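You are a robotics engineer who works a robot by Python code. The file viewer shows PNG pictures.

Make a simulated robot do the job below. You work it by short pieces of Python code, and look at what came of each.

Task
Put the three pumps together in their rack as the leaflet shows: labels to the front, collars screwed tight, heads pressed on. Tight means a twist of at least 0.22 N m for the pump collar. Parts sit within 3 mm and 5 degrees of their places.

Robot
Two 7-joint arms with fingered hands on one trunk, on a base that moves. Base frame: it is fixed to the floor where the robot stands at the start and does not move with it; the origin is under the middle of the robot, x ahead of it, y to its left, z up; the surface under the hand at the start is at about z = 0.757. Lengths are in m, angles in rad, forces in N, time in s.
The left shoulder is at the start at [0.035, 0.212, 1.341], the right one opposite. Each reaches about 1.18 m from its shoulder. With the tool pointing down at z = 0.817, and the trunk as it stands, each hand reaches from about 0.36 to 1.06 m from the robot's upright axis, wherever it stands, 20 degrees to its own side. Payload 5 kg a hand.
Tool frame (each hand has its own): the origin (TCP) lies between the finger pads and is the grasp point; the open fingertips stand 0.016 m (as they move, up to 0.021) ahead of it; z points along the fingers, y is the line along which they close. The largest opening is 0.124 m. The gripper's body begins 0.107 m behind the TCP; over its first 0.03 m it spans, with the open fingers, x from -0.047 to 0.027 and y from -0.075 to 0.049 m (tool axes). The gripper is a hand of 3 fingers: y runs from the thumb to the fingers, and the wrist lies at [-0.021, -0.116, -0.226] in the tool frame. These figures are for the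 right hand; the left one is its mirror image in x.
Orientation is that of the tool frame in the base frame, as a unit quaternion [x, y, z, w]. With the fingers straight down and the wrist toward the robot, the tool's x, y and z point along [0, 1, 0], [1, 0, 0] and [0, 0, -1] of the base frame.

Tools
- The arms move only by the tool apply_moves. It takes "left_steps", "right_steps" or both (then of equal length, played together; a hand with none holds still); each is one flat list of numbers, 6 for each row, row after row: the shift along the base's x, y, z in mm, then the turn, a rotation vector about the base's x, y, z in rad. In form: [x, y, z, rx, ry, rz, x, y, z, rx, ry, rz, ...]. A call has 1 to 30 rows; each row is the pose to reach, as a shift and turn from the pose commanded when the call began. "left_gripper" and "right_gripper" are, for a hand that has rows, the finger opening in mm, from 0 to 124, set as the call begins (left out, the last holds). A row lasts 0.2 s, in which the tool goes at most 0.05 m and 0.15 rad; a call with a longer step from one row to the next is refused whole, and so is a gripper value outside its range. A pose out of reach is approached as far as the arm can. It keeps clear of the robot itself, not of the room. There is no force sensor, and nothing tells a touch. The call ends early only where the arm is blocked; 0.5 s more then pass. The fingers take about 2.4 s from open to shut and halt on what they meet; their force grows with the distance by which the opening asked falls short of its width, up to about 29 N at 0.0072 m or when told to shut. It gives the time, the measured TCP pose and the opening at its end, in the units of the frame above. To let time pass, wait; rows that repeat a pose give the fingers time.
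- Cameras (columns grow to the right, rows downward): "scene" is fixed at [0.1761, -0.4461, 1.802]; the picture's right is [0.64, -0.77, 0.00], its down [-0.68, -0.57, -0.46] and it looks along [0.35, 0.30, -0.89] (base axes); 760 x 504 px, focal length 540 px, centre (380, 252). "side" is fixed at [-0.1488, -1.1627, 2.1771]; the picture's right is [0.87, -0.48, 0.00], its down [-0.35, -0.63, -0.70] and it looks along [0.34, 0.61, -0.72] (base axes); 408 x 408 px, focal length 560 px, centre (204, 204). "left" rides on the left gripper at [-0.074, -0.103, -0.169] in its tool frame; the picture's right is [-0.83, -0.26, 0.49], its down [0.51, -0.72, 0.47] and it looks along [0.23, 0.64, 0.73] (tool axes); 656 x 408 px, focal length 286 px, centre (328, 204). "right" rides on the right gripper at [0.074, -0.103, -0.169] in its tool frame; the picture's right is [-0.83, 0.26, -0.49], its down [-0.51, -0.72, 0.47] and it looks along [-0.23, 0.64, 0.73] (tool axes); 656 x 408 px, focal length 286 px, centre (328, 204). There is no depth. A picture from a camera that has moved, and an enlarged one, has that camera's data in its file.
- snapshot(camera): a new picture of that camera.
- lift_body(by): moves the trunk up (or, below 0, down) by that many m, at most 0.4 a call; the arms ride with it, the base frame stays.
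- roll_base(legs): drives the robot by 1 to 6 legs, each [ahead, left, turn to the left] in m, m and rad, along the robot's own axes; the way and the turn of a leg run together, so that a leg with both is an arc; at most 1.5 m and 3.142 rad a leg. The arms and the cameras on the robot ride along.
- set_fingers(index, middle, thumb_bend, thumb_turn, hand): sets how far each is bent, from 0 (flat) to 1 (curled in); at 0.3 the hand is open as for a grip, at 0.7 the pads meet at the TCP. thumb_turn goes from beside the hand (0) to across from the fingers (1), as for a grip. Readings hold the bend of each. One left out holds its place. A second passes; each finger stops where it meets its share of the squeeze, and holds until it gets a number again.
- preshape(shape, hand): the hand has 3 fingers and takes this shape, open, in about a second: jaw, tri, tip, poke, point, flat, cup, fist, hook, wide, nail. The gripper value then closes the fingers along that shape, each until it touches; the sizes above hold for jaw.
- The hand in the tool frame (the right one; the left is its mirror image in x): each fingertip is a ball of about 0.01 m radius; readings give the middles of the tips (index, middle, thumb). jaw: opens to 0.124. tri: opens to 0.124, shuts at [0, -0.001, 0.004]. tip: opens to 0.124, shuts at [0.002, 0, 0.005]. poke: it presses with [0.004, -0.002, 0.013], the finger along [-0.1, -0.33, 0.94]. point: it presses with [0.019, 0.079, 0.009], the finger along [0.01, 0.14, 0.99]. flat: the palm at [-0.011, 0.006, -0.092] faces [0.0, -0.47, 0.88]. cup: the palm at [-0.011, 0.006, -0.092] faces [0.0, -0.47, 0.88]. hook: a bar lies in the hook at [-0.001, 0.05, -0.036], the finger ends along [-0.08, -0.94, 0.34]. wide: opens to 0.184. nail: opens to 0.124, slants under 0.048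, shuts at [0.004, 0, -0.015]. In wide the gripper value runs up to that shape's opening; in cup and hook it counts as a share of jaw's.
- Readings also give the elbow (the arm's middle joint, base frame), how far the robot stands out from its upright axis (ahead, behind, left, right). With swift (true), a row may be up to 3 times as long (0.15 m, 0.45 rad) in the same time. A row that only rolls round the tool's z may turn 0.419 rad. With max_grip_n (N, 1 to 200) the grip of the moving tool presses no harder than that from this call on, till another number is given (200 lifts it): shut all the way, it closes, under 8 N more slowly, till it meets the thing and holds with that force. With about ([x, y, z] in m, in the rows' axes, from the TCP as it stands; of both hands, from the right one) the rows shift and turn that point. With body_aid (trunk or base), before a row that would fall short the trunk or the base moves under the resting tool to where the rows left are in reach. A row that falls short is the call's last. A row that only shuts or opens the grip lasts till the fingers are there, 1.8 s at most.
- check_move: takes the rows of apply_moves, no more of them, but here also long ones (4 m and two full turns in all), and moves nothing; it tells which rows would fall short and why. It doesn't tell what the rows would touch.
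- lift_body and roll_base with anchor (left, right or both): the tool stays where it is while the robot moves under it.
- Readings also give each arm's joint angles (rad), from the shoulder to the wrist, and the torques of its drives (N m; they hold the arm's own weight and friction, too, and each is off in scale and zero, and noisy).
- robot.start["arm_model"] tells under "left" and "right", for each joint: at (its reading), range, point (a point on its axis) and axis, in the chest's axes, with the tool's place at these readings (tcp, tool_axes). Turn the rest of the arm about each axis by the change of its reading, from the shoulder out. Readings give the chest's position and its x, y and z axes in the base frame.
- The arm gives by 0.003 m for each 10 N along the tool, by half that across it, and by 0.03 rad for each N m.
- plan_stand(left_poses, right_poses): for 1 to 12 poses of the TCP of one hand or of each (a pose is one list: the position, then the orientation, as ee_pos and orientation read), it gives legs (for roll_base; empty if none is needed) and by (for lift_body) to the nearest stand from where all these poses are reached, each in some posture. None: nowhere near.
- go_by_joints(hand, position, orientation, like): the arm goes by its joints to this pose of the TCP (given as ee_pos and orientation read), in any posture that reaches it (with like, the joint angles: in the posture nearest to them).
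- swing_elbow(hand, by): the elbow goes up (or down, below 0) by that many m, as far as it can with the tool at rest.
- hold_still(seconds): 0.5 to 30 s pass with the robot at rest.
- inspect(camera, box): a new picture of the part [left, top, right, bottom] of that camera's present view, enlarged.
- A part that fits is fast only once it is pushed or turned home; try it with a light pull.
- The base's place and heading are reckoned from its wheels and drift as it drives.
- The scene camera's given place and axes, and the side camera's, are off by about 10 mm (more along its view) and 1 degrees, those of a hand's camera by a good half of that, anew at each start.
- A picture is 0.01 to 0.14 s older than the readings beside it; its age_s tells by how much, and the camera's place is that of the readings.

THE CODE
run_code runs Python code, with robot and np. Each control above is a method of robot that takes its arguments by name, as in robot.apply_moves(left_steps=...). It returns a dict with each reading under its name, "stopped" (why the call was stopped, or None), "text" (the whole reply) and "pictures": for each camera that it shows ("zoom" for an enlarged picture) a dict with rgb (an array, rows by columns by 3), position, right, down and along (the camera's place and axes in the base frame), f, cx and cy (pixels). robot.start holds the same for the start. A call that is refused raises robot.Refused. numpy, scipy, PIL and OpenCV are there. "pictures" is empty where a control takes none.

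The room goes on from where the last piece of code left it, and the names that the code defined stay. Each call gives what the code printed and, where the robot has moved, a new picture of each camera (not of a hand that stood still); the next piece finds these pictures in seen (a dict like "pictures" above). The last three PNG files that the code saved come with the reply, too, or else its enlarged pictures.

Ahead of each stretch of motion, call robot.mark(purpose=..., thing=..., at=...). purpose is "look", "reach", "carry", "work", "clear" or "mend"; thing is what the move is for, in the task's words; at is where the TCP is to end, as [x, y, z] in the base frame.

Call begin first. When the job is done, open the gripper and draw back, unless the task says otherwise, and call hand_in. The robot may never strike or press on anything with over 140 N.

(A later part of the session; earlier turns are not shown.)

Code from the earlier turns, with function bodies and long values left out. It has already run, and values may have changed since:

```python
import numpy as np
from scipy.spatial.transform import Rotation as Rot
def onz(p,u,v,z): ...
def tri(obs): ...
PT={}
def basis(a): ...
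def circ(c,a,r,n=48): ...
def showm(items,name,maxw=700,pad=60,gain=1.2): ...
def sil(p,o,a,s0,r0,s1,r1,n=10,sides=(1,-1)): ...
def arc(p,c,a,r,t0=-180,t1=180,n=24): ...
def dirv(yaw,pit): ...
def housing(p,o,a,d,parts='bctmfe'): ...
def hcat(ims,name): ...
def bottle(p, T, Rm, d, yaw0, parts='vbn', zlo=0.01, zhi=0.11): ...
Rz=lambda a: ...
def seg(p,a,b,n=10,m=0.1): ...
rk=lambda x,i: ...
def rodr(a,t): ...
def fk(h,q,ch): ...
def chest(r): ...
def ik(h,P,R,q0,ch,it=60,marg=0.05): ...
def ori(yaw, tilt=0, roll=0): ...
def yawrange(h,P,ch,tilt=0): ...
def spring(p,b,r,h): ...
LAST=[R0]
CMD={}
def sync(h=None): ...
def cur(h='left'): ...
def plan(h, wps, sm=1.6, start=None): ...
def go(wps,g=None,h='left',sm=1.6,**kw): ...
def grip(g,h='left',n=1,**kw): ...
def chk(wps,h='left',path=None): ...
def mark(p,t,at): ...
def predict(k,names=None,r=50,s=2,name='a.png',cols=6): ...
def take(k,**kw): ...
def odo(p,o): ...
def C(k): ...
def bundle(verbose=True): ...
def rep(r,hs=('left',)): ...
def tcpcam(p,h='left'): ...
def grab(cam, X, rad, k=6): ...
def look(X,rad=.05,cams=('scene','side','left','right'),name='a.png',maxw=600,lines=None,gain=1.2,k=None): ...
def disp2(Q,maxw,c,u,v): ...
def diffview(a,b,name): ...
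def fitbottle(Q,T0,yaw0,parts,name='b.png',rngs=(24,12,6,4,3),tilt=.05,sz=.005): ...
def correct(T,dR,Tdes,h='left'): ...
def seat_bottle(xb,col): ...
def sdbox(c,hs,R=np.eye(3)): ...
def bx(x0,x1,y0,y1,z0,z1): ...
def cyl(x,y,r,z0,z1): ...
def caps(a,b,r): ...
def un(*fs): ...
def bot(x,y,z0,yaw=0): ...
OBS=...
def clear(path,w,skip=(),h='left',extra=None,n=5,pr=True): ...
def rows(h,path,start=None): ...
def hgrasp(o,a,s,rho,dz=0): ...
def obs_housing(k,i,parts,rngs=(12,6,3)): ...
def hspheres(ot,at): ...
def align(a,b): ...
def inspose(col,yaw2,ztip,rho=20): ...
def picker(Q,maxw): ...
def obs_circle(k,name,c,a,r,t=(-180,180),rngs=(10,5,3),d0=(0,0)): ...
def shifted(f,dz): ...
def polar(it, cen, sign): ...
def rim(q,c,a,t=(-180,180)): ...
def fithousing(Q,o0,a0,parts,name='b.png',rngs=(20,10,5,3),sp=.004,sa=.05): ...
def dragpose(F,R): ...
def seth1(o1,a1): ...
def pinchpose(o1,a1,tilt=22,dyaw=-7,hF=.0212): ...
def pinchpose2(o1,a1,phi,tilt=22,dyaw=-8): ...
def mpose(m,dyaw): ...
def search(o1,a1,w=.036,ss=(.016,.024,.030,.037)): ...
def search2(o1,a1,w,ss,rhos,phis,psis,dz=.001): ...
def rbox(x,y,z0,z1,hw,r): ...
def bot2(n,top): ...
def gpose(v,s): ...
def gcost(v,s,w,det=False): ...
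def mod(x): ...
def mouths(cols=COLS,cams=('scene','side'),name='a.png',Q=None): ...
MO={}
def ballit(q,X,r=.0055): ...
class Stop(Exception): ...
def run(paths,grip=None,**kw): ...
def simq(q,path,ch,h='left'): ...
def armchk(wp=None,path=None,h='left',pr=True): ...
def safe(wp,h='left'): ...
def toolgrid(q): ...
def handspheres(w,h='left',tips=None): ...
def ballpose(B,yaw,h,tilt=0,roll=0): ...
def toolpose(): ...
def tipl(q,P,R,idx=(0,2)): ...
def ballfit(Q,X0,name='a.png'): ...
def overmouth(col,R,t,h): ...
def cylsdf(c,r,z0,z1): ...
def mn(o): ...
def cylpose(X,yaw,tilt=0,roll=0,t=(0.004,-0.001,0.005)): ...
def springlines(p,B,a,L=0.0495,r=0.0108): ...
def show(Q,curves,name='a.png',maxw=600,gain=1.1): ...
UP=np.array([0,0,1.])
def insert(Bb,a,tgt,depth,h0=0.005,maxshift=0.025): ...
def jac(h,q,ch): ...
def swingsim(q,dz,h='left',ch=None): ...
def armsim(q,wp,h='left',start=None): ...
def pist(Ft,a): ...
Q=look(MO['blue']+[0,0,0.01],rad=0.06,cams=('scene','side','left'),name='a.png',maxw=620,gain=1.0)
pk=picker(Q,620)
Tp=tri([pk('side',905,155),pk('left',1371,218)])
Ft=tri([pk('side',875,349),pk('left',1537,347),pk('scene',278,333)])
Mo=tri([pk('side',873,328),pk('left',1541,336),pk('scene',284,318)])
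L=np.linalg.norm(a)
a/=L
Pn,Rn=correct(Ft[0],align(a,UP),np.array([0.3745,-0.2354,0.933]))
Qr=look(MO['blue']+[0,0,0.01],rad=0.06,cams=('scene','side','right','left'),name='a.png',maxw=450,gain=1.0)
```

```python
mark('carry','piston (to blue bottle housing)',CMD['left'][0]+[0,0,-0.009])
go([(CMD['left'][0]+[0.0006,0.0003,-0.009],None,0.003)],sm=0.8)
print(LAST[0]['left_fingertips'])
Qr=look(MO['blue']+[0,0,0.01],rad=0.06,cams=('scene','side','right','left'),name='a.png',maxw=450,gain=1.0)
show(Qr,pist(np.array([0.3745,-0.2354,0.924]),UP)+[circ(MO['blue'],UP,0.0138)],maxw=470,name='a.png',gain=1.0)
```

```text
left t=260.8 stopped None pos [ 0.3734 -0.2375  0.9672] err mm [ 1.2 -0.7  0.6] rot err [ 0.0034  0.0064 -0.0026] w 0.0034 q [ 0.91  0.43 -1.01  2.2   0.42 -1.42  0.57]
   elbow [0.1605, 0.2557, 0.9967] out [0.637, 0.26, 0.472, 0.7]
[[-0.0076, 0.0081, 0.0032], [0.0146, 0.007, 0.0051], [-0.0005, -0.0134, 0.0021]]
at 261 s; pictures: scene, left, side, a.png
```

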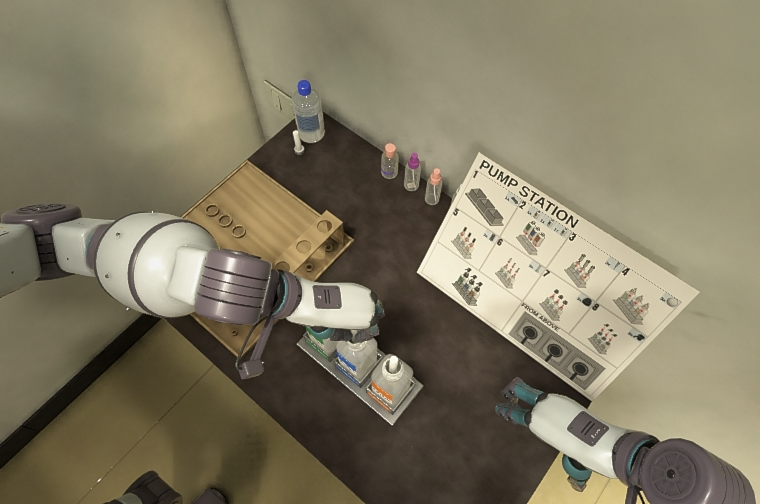

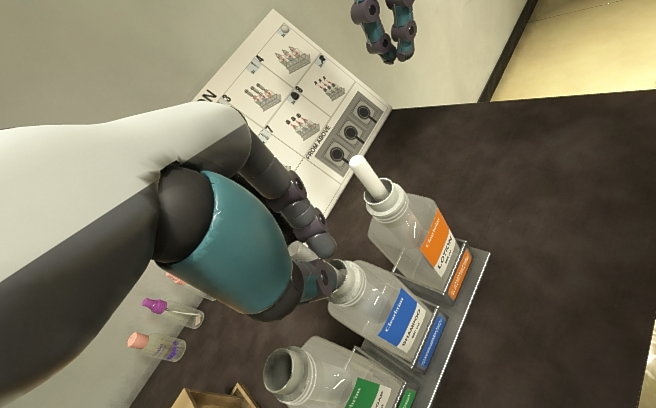

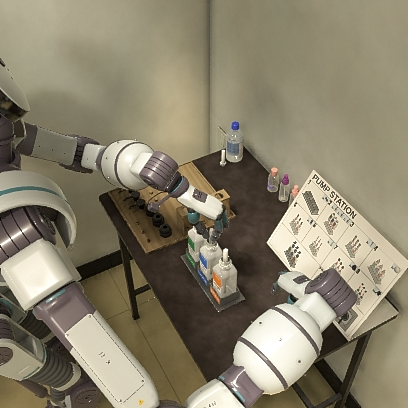

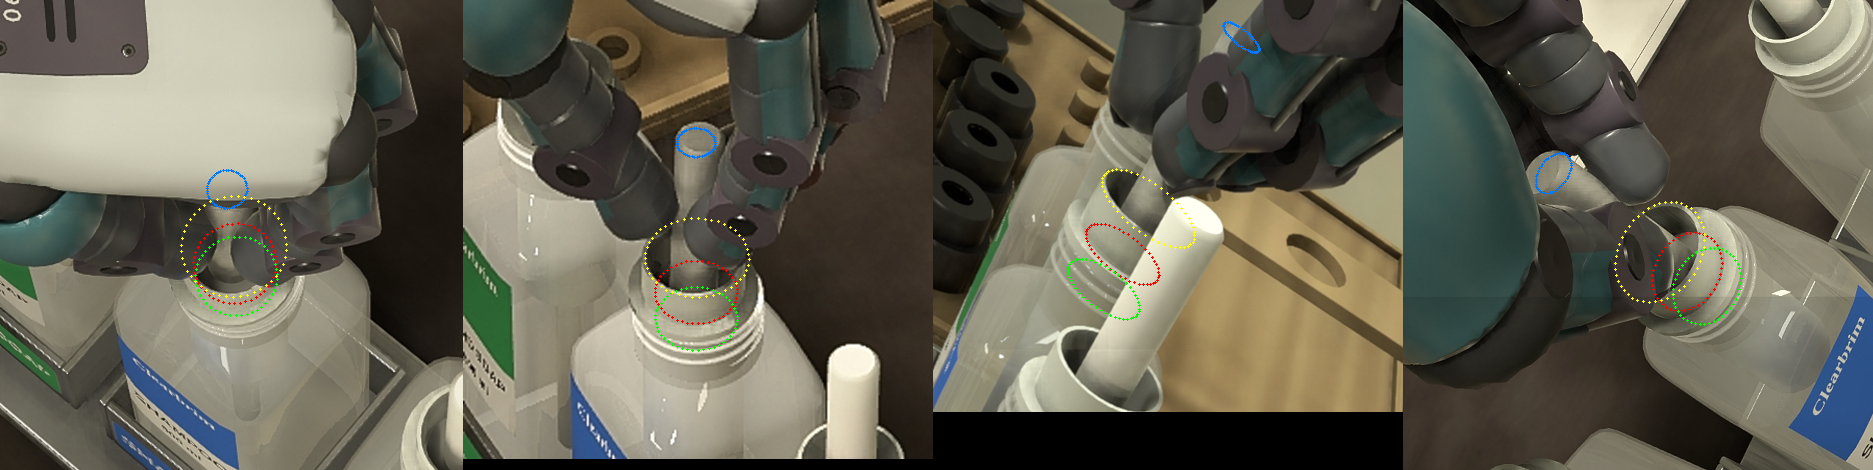

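```python
mark('clear','piston',CMD['left'][0]+[0,0,0.035])
grip(34)
OBS['st_blue']=cylsdf(MO['blue'],0.008,0.93,0.982)
p0=CMD['left'][0]
res=[]
for yaw in range(-90,-19,10):
  for roll in range(0,41,10):
    for tilt in (-20,-10,0,10,20):
        P,R=cylpose(PT['p1']-[0,0,0.014],yaw,tilt,roll,t=(0.003,0,0.005))
        m=[clear([(P,R),(P+[-0.003,0,0.02],R),(P+[-0.008,0,0.04],R)],w,skip=('p1',),pr=False) for w in (0.004,0.034)]
        res.append((yaw,roll,tilt,m))
for t in sorted(res,key=lambda t:-min(mn(t[3]),0.02)+0.0001*(t[1]+abs(t[2])))[:15]:
    print(t[:3],'%.1f'%(1e3*mn(t[3])),[(b,round(float(1e3*a),1),int(c[1])) for a,b,c in t[3][1][:3]])
Qr=look(MO['blue']+[0,0,0.01],rad=0.06,cams=('scene','side','right','left'),name='a.png',maxw=450,gain=1.0)
show(Qr,pist(np.array([0.3745,-0.2354,0.9184]),UP)[2:]+[circ(MO['blue'],UP,0.0138)],maxw=470,name='a.png',gain=1.0)
Qw=look(np.array([0.72,0.22,0.86]),rad=0.13,cams=('scene','side'),name='b.png',maxw=700,gain=1.0)
show(Qw,[circ(np.array([0.735,0.222,z]),UP,0.033) for z in (0.757,0.85,0.9)],name='b.png',maxw=700)
print(OBS['water'](np.array([[0.735-0.05,0.222,z] for z in (0.8,0.85,0.9,0.93,0.96,1.0)])))
```

```text
left t=262.4 stopped None pos [ 0.3734 -0.2376  0.9672] err mm [ 1.2 -0.8  0.6] rot err [ 0.0034  0.0064 -0.0026] w 0.036 q [ 0.91  0.43 -1.01  2.2   0.42 -1.41  0.57]
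   elbow [0.1605, 0.2557, 0.9967] out [0.637, 0.26, 0.472, 0.7]
(-90, 10, 0) 1.6 [('water', 10.6, 13), ('table', 44.6, 0), ('rim', 90.7, 0)]
(-90, 0, -10) 1.3 [('water', 5.6, 52), ('table', 41.7, 0), ('wall', 57.2, 56)]
(-90, 40, 0) 4.1 [('water', 11.5, 26), ('table', 39.3, 0), ('rim', 80.8, 8)]
(-90, 20, 0) 2.1 [('water', 11.0, 13), ('table', 42.7, 0), ('rim', 90.2, 2)]
(-90, 30, 0) 3.0 [('water', 11.5, 26), ('table', 40.9, 0), ('rim', 87.1, 5)]
(-90, 40, -10) 4.8 [('water', 11.5, 26), ('table', 34.7, 0), ('rim', 74.9, 8)]
(-90, 10, -10) 1.7 [('water', 10.6, 13), ('table', 39.8, 0), ('rim', 88.8, 0)]
(-90, 30, -10) 3.4 [('water', 11.4, 26), ('table', 36.3, 0), ('rim', 82.7, 6)]
(-90, 20, -10) 2.4 [('water', 11.3, 26), ('table', 38.0, 0), ('rim', 87.3, 4)]
(-90, 10, 10) 1.3 [('water', 7.0, 51), ('table', 42.5, 26), ('rim', 92.7, 0)]
(-90, 40, -20) 5.2 [('water', 11.2, 26), ('table', 30.4, 0), ('rim', 68.8, 9)]
(-90, 0, -20) 1.0 [('water', 7.1, 34), ('table', 37.1, 0), ('wall', 57.2, 56)]
(-90, 0, 0) -1.1 [('water', -1.1, 51), ('table', 46.5, 0), ('wall', 57.2, 56)]
(-90, 30, -20) 3.7 [('water', 11.2, 26), ('table', 31.9, 0), ('rim', 77.2, 8)]
(-90, 10, -20) 1.6 [('water', 10.0, 13), ('table', 35.3, 0), ('rim', 87.2, 2)]
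[0.01   0.01   0.01   0.0131 0.0398 0.0791]
at 262 s; pictures: scene, left, side, a.png, b.png
```

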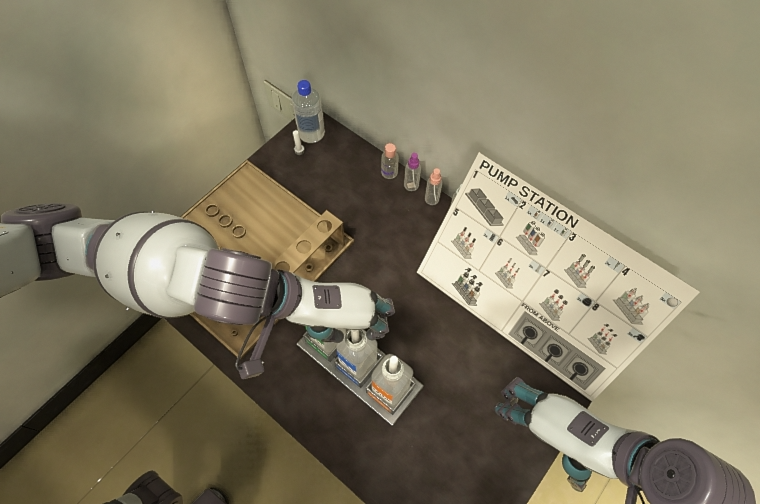

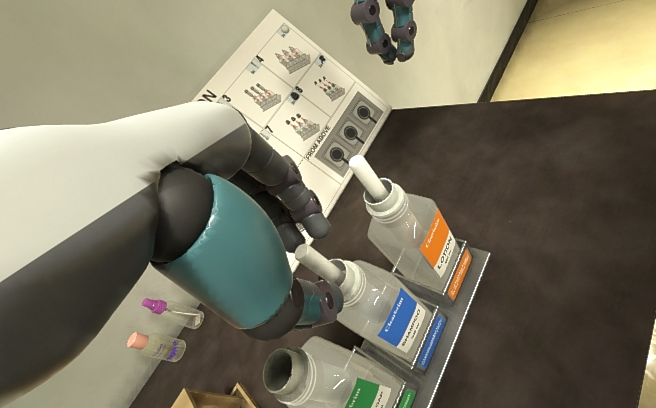

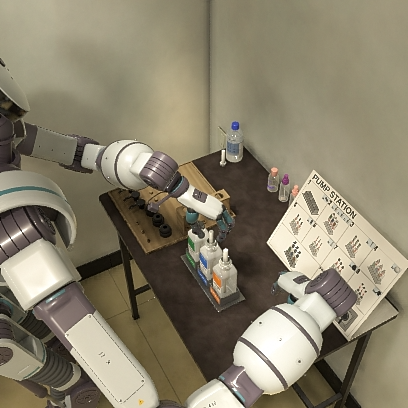

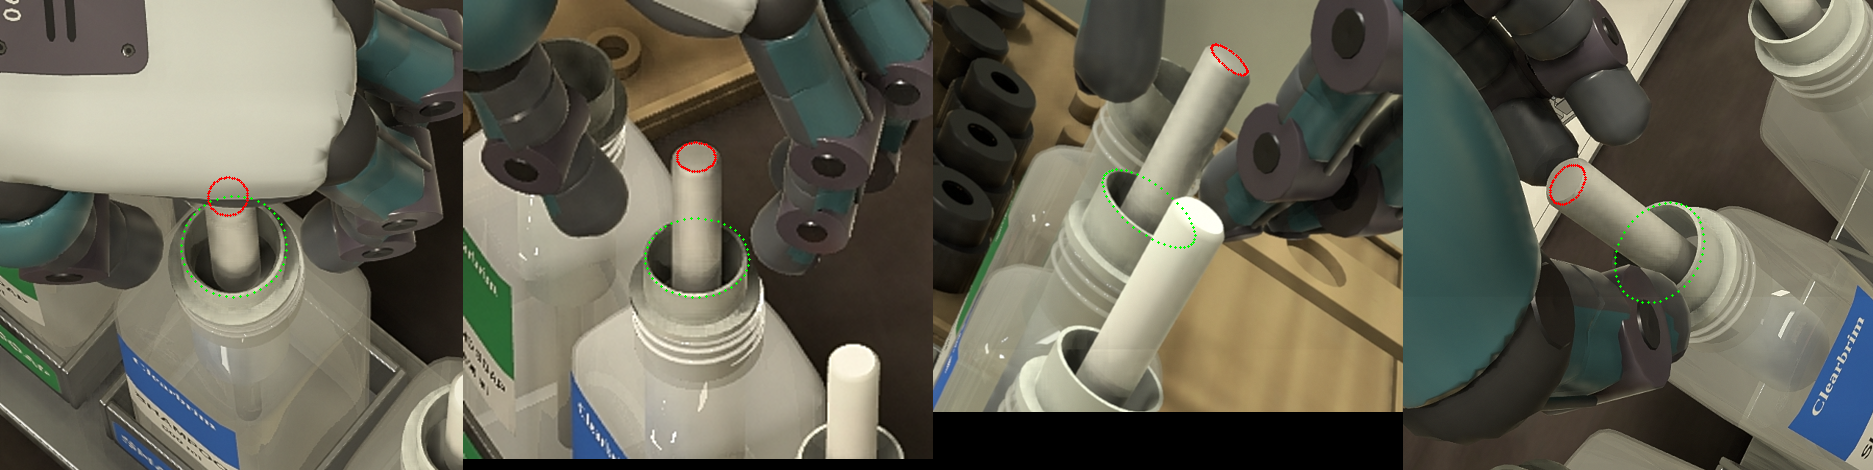

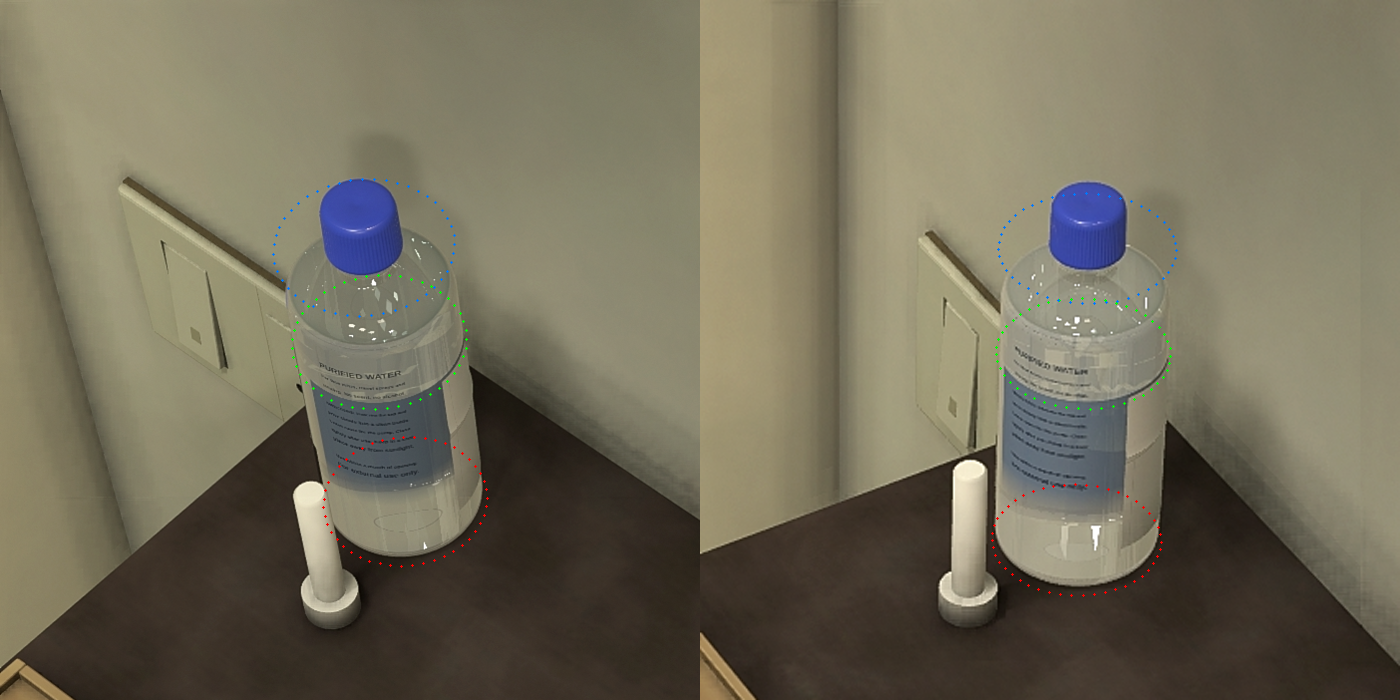

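```python
W=np.array([0.736,0.224,0])
OBS['water']=(lambda f,g:(lambda X:np.minimum(f(X),g(X))))(cylsdf(W,0.0335,0.756,0.895),cylsdf(W,0.017,0.756,0.93))
for yaw,roll in [(-70,10),(-70,20),(-80,10),(-80,20),(-90,10),(-90,20)]:
    P,R=cylpose(PT['p1']-[0,0,0.014],yaw,0,roll,t=(0.003,0,0.005))
    print(yaw,roll,end=' ')
    clear([(P,R),(P+[-0.003,0,0.02],R),(P+[-0.008,0,0.04],R)],0.034,skip=('p1',),n=2)
    clear([(P,R),(P+[-0.003,0,0.02],R),(P+[-0.008,0,0.04],R)],0.004,skip=('p1',),n=2)
    armchk([(p0+[0,0,0.045],None,0.022),(P+[-0.04,-0.02,0.10],R,0.04),(P,R)])
```

```text
-70 10 clear: water 9mm(row0,s13), table 45mm(row0,s0)
clear: water 4mm(row0,s13), table 45mm(row0,s0)
arm: ok True elbow ymax 0.424 end [0.18 0.36 1.1 ] forearm [('water', 106), ('wall', 132)] q [ 1.11  0.68 -0.83  1.05  1.53 -1.05 -1.26]
-70 20 clear: water 9mm(row0,s13), table 43mm(row0,s0)
clear: water 5mm(row0,s13), table 43mm(row0,s0)
arm: ok True elbow ymax 0.440 end [0.15 0.39 1.1 ] forearm [('water', 122), ('hd1', 159)] q [ 1.06  0.76 -0.89  1.21  1.48 -0.85 -1.24]
-80 10 clear: water 14mm(row0,s13), table 45mm(row0,s0)
clear: water 7mm(row0,s13), table 45mm(row0,s0)
arm: ok True elbow ymax 0.421 end [0.2  0.35 1.11] forearm [('water', 100), ('wall', 114)] q [ 1.15  0.65 -0.85  0.95  1.61 -1.16 -1.48]
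-80 20 clear: water 15mm(row0,s13), table 43mm(row0,s0)
clear: water 8mm(row0,s13), table 43mm(row0,s0)
arm: ok True elbow ymax 0.438 end [0.16 0.38 1.1 ] forearm [('water', 116), ('wall', 153)] q [ 1.08  0.73 -0.88  1.13  1.61 -0.96 -1.5 ]
-90 10 clear: water 18mm(row0,s26), table 45mm(row0,s0)
clear: water 10mm(row0,s13), table 45mm(row0,s0)
arm: ok True elbow ymax 0.418 end [0.22 0.33 1.12] forearm [('water', 93), ('wall', 94)] q [ 1.2   0.61 -0.87  0.84  1.66 -1.28 -1.69]
-90 20 clear: water 18mm(row0,s26), table 43mm(row0,s0)
clear: water 10mm(row0,s13), table 43mm(row0,s0)
arm: ok True elbow ymax 0.435 end [0.18 0.37 1.11] forearm [('water', 109), ('wall', 134)] q [ 1.12  0.7  -0.87  1.03  1.69 -1.09 -1.72]
at 262 s; pictures: none, as the robot has not moved
```

```python
Pg,Rg=cylpose(PT['p1']-[0,0,0.014],-85,0,10,t=(0.003,0,0.005))
wp=[(p0+[0,0,0.045],None,0.022),(np.array([0.49,-0.06,1.0]),ori(-55),0.048),(Pg+[-0.04,-0.02,0.085],Rg,0.048),(Pg+[-0.008,0,0.034],Rg,0.025)]
safe(wp); o=clear(plan('left',wp),0.034); assert o[0][0]>0.004
mark('reach','piston',Pg)
go(wp)
Q=look(PT['p1']-[0,0,0.015],rad=0.05,cams=('scene','side','left'),name='a.png',maxw=600,gain=1.0)
mouths(cols=('green',),name='b.png')
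```

```text
arm: ok True elbow ymax 0.403 end [0.2  0.35 1.11] forearm [('wall', 112), ('water', 125)] q [ 1.15  0.66 -0.79  1.    1.59 -1.26 -1.51]
clear: st_blue 9mm(row0,s26), blue 20mm(row0,s26), p1 21mm(row16,s13), h_blue 22mm(row0,s26), water 23mm(row16,s13)
left t=266.3 stopped None pos [0.6675 0.207  0.8512] err mm [ 1.5 -0.8  0.5] rot err [-0.0016 -0.002   0.001 ] w 0.036 q [ 1.14  0.65 -0.76  1.    1.57 -1.28 -1.51]
   elbow [0.1987, 0.3521, 1.11] out [0.858, 0.26, 0.586, 0.7]
 fit: n=120/120 med=0.23px inl=0.99
{'green': array([ 0.3755, -0.1605,  0.9382])}
at 266 s; pictures: scene, left, side, a.png, b.png
```

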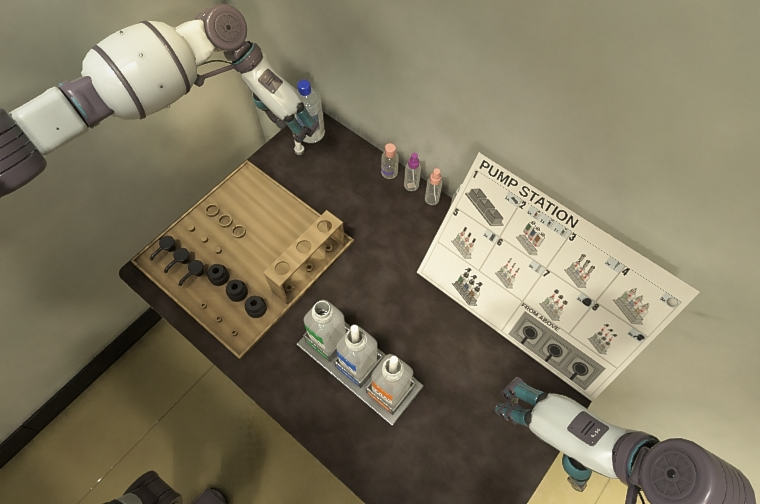

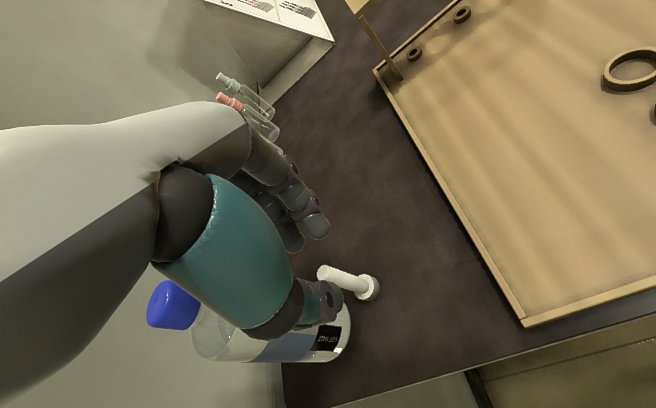

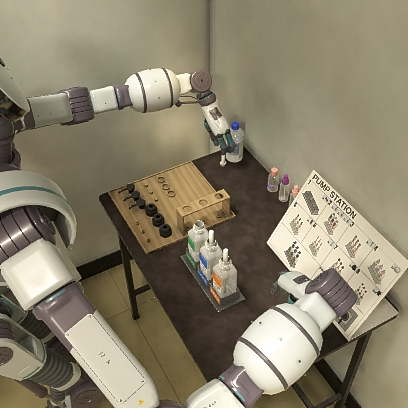

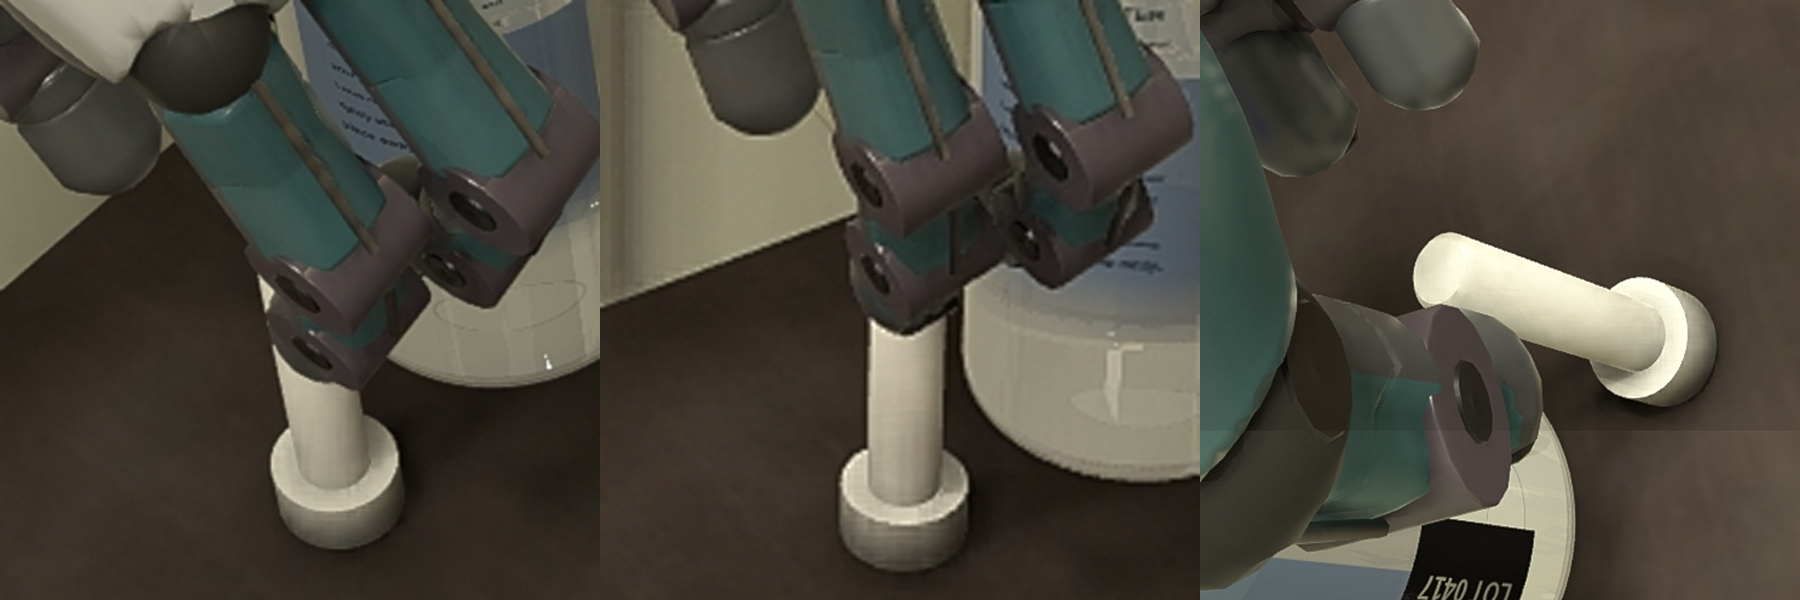

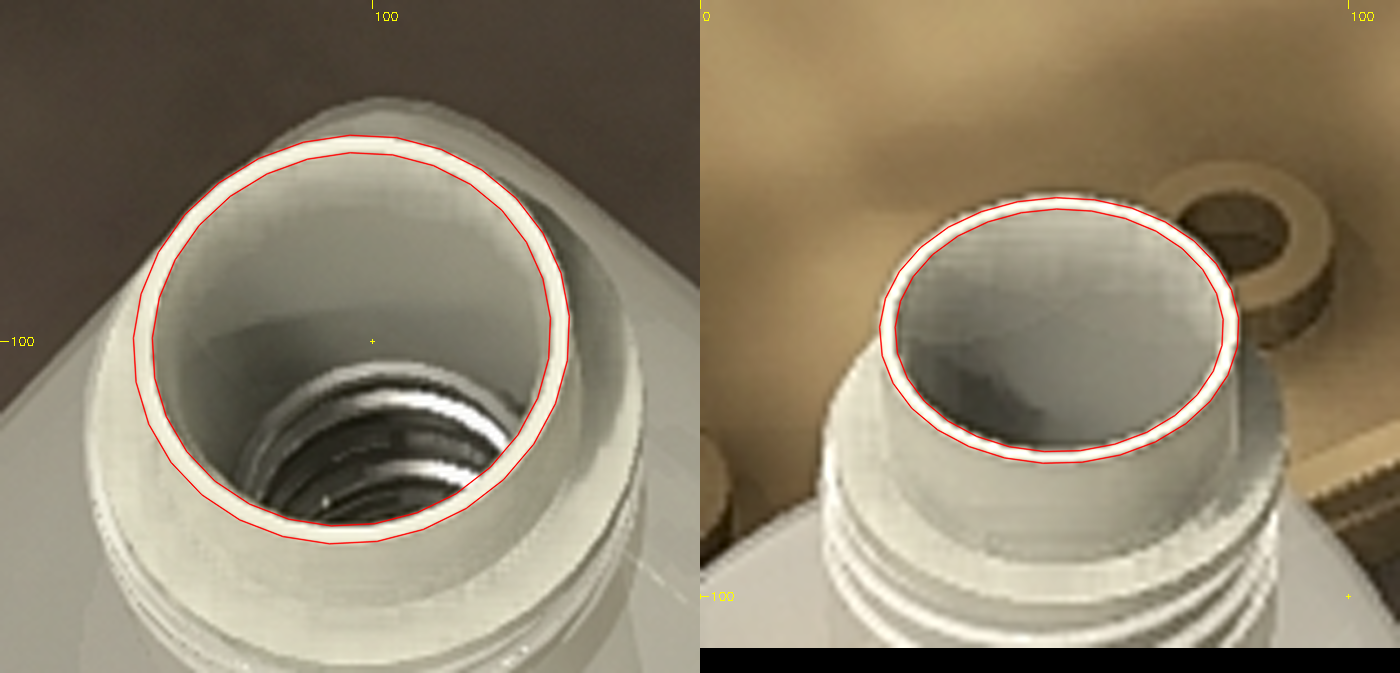

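```python
pk=picker(Q,600)
t=tri([pk('scene',336,462),pk('side',904,485),pk('left',1640,336)]); print(t,PT['p1'], onz(*pk('left',1438,270),0.8268))
Pt,Rt=toolpose(); e=Pt-CMD['left'][0]; print(e)
Pg,Rg=cylpose(np.r_[(t[0][:2]+PT['p1'][:2])/2,0.8135],-85,0,10,t=(0.003,0,0.005))
go([(Pg+[-0.002,0,0.014],Rg,0.012),(Pg,Rg,0.008)])
grip(0,max_grip_n=8)
print(LAST[0]['left_fingertips'])
mark('carry','piston (to green bottle housing)',MO['green']+[0,0,0.035])
go([(Pg+[-0.008,-0.002,0.02],Rg,0.01)])
print(LAST[0]['left_fingertips'])
Q=look(PT['p1']+[-0.008,0,-0.005],rad=0.05,cams=('scene','side','left'),name='a.png',maxw=600,gain=1.0)
```

```text
(array([0.677 , 0.2069, 0.7685]), [np.float64(0.0001627191586055566), np.float64(6.29307370165245e-05), np.float64(0.0001887472917688769)]) [0.6778 0.2081 0.8263] [0.678  0.2063 0.8268]
[ 0.0004 -0.0004  0.0003]
left t=267.8 stopped None pos [0.6753 0.2052 0.8175] err mm [ 1.7 -2.  -0.4] rot err [ 0.0006 -0.0019 -0.0009] w 0.036 q [ 1.14  0.6  -0.76  0.9   1.56 -1.25 -1.58]
   elbow [0.2108, 0.3334, 1.1009] out [0.865, 0.26, 0.575, 0.7]
left t=269.9 stopped None pos [0.6751 0.2053 0.8176] err mm [ 1.5 -1.9 -0.3] rot err [ 0.0006 -0.0019 -0.0009] w 0.0045 q [ 1.14  0.6  -0.76  0.9   1.56 -1.25 -1.58]
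   elbow [0.2108, 0.3334, 1.1009] out [0.864, 0.26, 0.575, 0.7]
[[-0.0086, 0.0087, 0.0041], [0.0149, 0.0081, 0.0049], [-0.0008, -0.0139, 0.0032]]
left t=271.0 stopped None pos [0.6667 0.2046 0.8383] err mm [ 1.1 -0.6  0.4] rot err [ 0.0004 -0.0019  0.0011] w 0.0032 q [ 1.13  0.64 -0.75  0.99  1.55 -1.26 -1.52]
   elbow [0.1977, 0.3467, 1.1045] out [0.856, 0.26, 0.582, 0.7]
[[-0.0092, 0.0083, 0.0048], [0.0158, 0.0079, 0.0053], [-0.0008, -0.0139, 0.0032]]
at 271 s; pictures: scene, left, side, a.png
```

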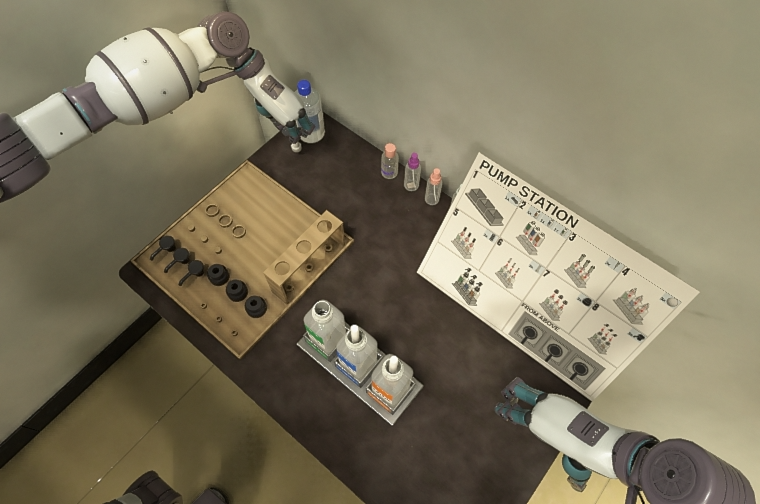

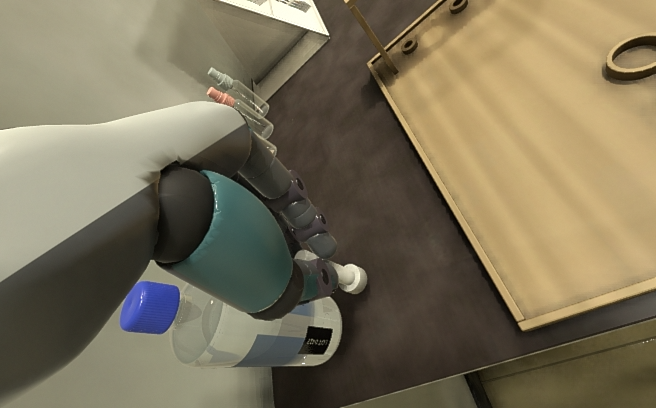

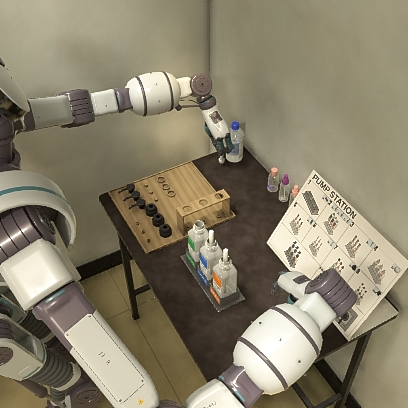

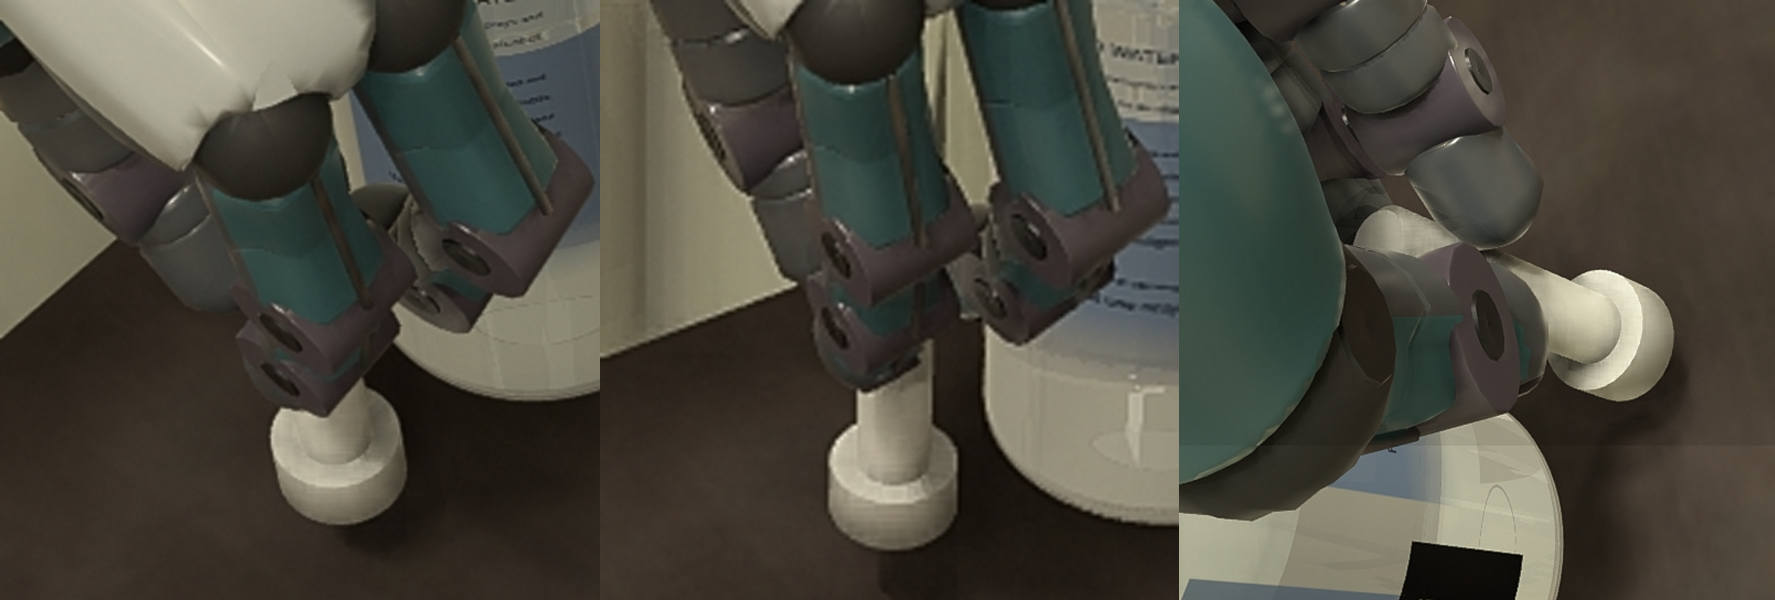

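```python
tp1=Rg.T@(np.r_[0.6774,0.2075,0.7565]-Pg); ax_t=Rg.T@UP; print(tp1,ax_t)
RZ=lambda d:Rot.from_euler('z',d,degrees=True).as_matrix()
R1=RZ(25)@Rg
P1=overmouth('green',R1,tp1,0.012)
p0=CMD['left'][0]
exp1=np.array([np.r_[tp1+ax_t*0.011,0.012],np.r_[tp1+ax_t*0.033,0.007]])
wp=[(p0+[-0.025,-0.01,0.04],None,0.025),(np.array([0.58,0.13,0.96]),RZ(8)@Rg,0.04),(np.array([0.45,-0.05,1.03]),RZ(20)@Rg,0.045),(P1+[0.012,0.02,0.02],R1,0.04),(P1,R1,0.02)]
safe(wp)
o=clear(plan('left',wp),0.004,skip=('p1','table'),extra=exp1); assert o[0][0]>0.006
clear([(P1-[0,0,0.038],R1)],0.034,skip=('p1',))
mark('carry','piston (to green bottle housing)',P1-[0,0,0.038])
go(wp); del OBS['p1']
print(LAST[0]['left_fingertips'])
Q=look(MO['green']+[0,0,0.036],rad=0.055,cams=('scene','side','right','left'),name='a.png',maxw=450,gain=1.0)
```

```text
[-0.0069 -0.      0.0611] [ 0.1736  0.     -0.9848]
arm: ok True elbow ymax 0.423 end [0.18 0.32 1.06] forearm [('wall', 117), ('water', 121)] q [ 1.04  0.57 -0.96  2.25  0.76 -1.45  0.2 ]
clear: green 10mm(row16,s59), h_green 11mm(row16,s59), water 21mm(row0,s13), st_blue 43mm(row16,s4), blue 50mm(row16,s59)
clear: st_blue 16mm(row0,s5), green 22mm(row0,s0), h_green 24mm(row0,s0), blue 31mm(row0,s0), h_blue 34mm(row0,s0)
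left t=274.8 stopped None pos [ 0.3737 -0.1629  1.0121] err mm [ 1.5 -0.5  0.5] rot err [ 0.0042 -0.0025 -0.0057] w 0.002 q [ 1.04  0.57 -0.96  2.25  0.76 -1.44  0.19]
   elbow [0.1849, 0.3129, 1.0584] out [0.637, 0.26, 0.535, 0.7]
[[-0.0093, 0.0073, 0.0042], [0.0158, 0.0079, 0.0053], [-0.001, -0.0128, 0.0033]]
at 275 s; pictures: scene, left, side, a.png
```

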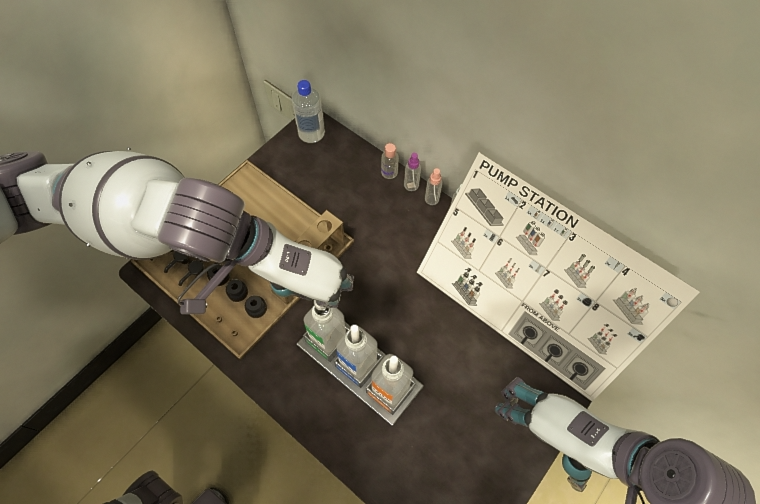

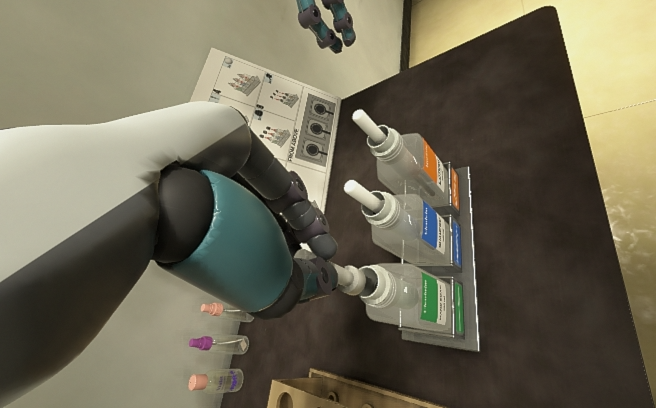

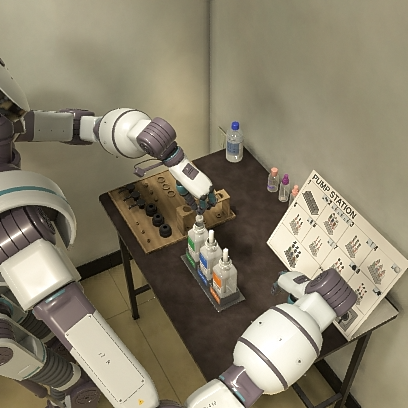

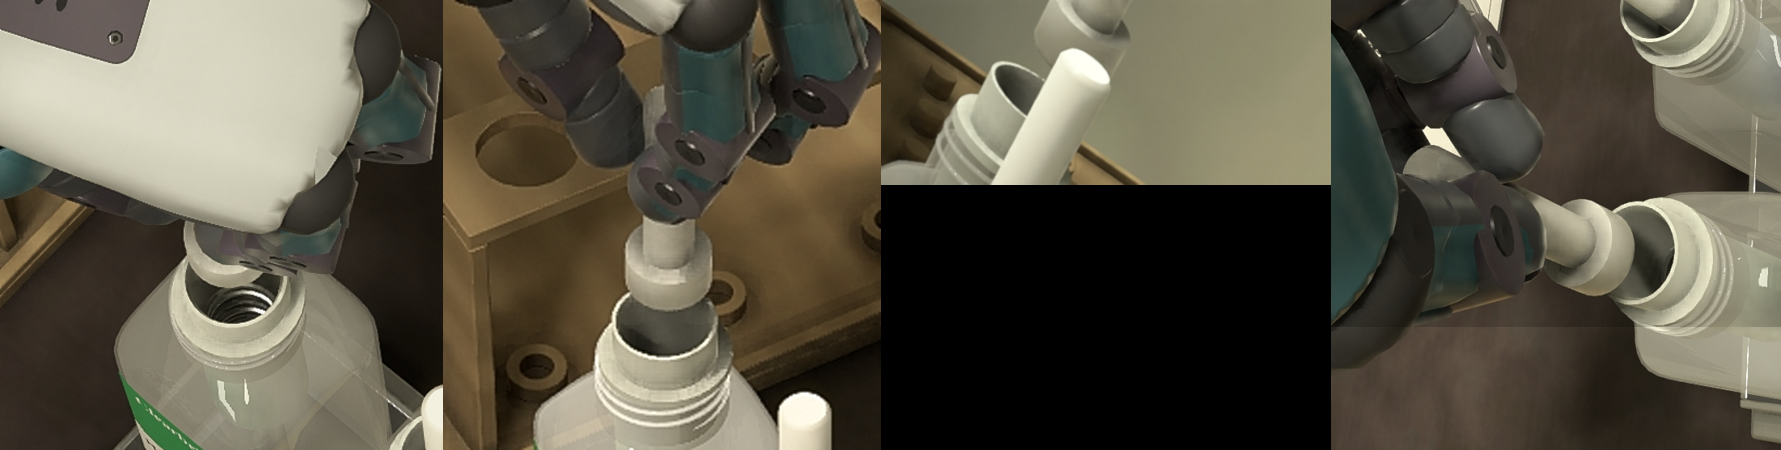

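```python
pk=picker(Q,450)
Ft=tri([pk('side',668,252),pk('left',1578,244),pk('right',1092,13)]); 
Tp=tri([pk('left',1428,167),pk('side',667,101)])
Mo=tri([pk('side',664,323),pk('left',1637,254),pk('scene',233,287)])
print(Tp,Ft,Mo,MO['green']); a=Tp[0]-Ft[0]; L=np.linalg.norm(a); a/=L; print(a,L)
Qz=look(MO['green']+[0,0,0.014],rad=0.03,cams=('scene','side','right','left'),name='a.png',maxw=450,gain=1.0)
show(Qz,pist(Ft[0],a)[:2]+[circ(MO['green'],UP,0.0138)],maxw=470,name='b.png')
```

```text
(array([ 0.376 , -0.1629,  1.021 ]), [np.float64(0.0005885788663394268), np.float64(0.0005885788663396865)]) (array([ 0.3779, -0.1583,  0.9615]), [np.float64(0.0002891781308236296), np.float64(0.0002565587326167796), np.float64(0.0003861433750746637)]) (array([ 0.3747, -0.1607,  0.9374]), [np.float64(0.0006121384555166007), np.float64(0.0008656232524044143), np.float64(0.0013708909283067492)]) [ 0.3755 -0.1605  0.9382]
[-0.0321 -0.0777  0.9965] 0.059678369361823136
at 275 s; pictures: a.png, b.png
```

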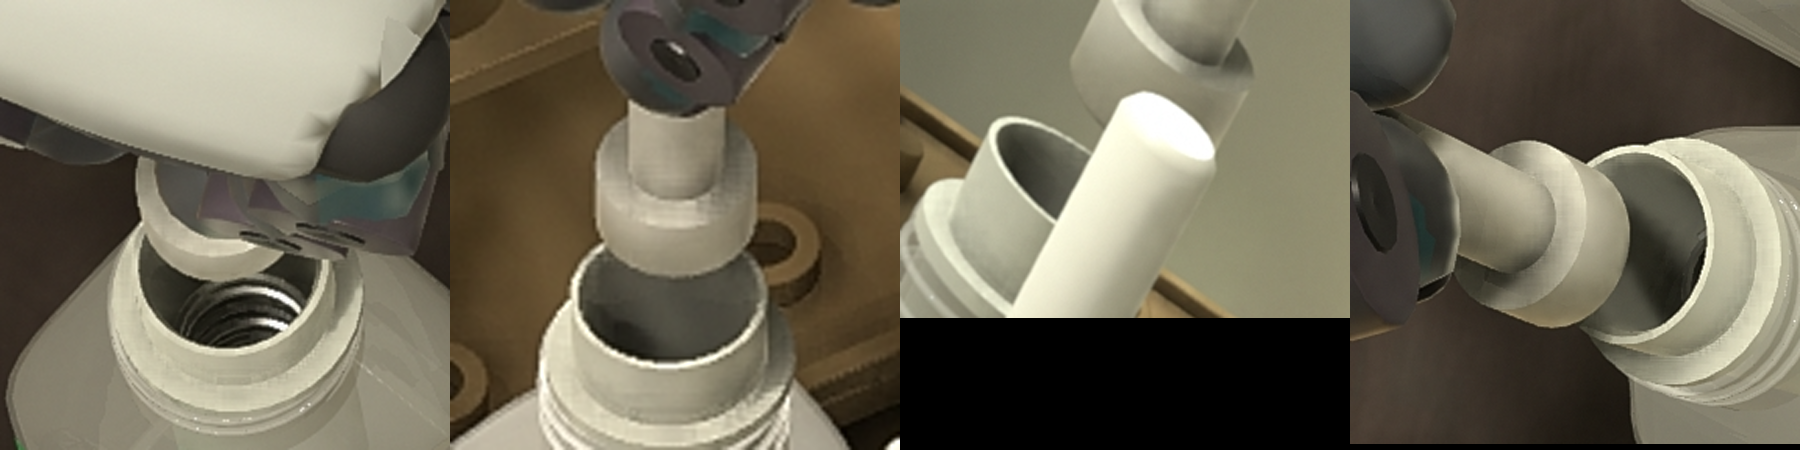

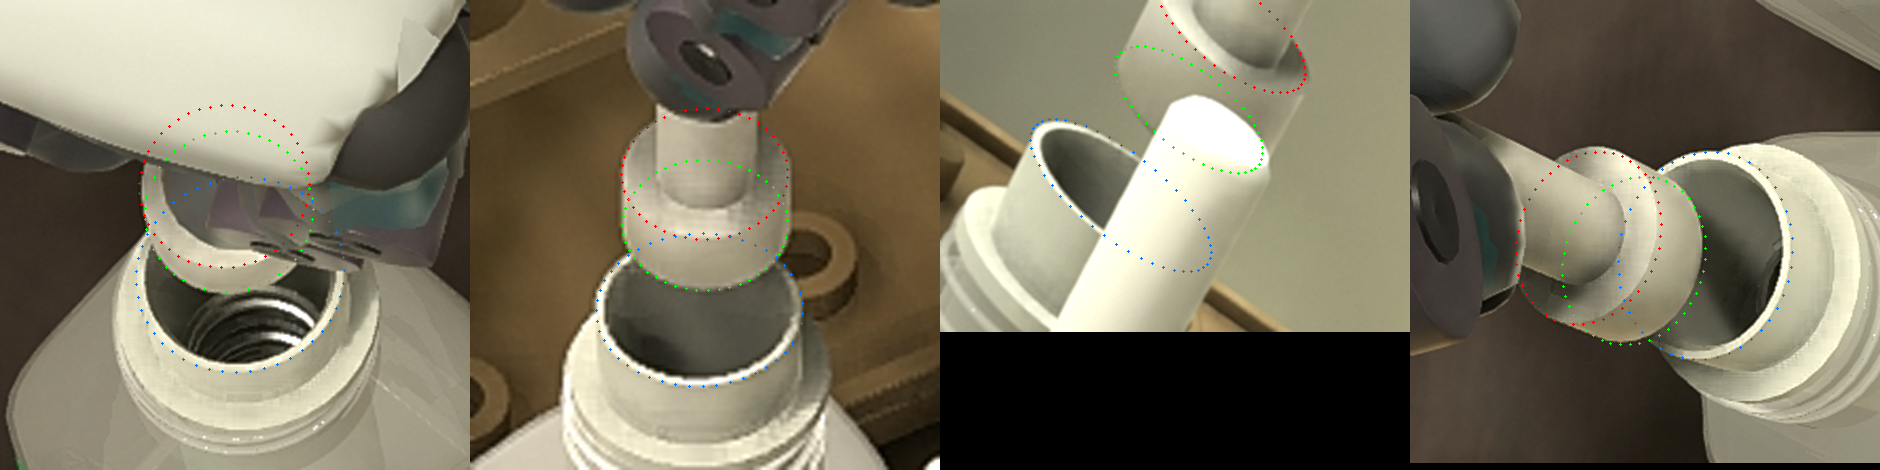

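```python
Bb=Ft[0]-a*0.011
Pn,Rn=correct(Bb,align(a,UP),MO['green']+[0,0,0.003])
go([(Pn,Rn,0.005,0.04)],sm=0.8)
print(LAST[0]['left_fingertips'])
Qz=look(MO['green']+[0,0,0.01],rad=0.03,cams=('scene','side','right','left'),name='a.png',maxw=450,gain=1.0)
show(Qz,pist(MO['green']+[0,0,0.014],UP)[:2]+[circ(MO['green'],UP,0.0138)],maxw=470,name='a.png')
```

```text
left t=275.7 stopped None pos [ 0.3736 -0.1606  1.0033] err mm [2.2 0.1 0.6] rot err [ 0.0064 -0.0032  0.0016] w 0.002 q [ 1.    0.6  -0.94  2.24  0.8  -1.35  0.19]
   elbow [0.1662, 0.3301, 1.0501] out [0.637, 0.26, 0.552, 0.7]
[[-0.0093, 0.0073, 0.0042], [0.0158, 0.0079, 0.0053], [-0.001, -0.0128, 0.0033]]
at 276 s; pictures: scene, left, side, a.png
```

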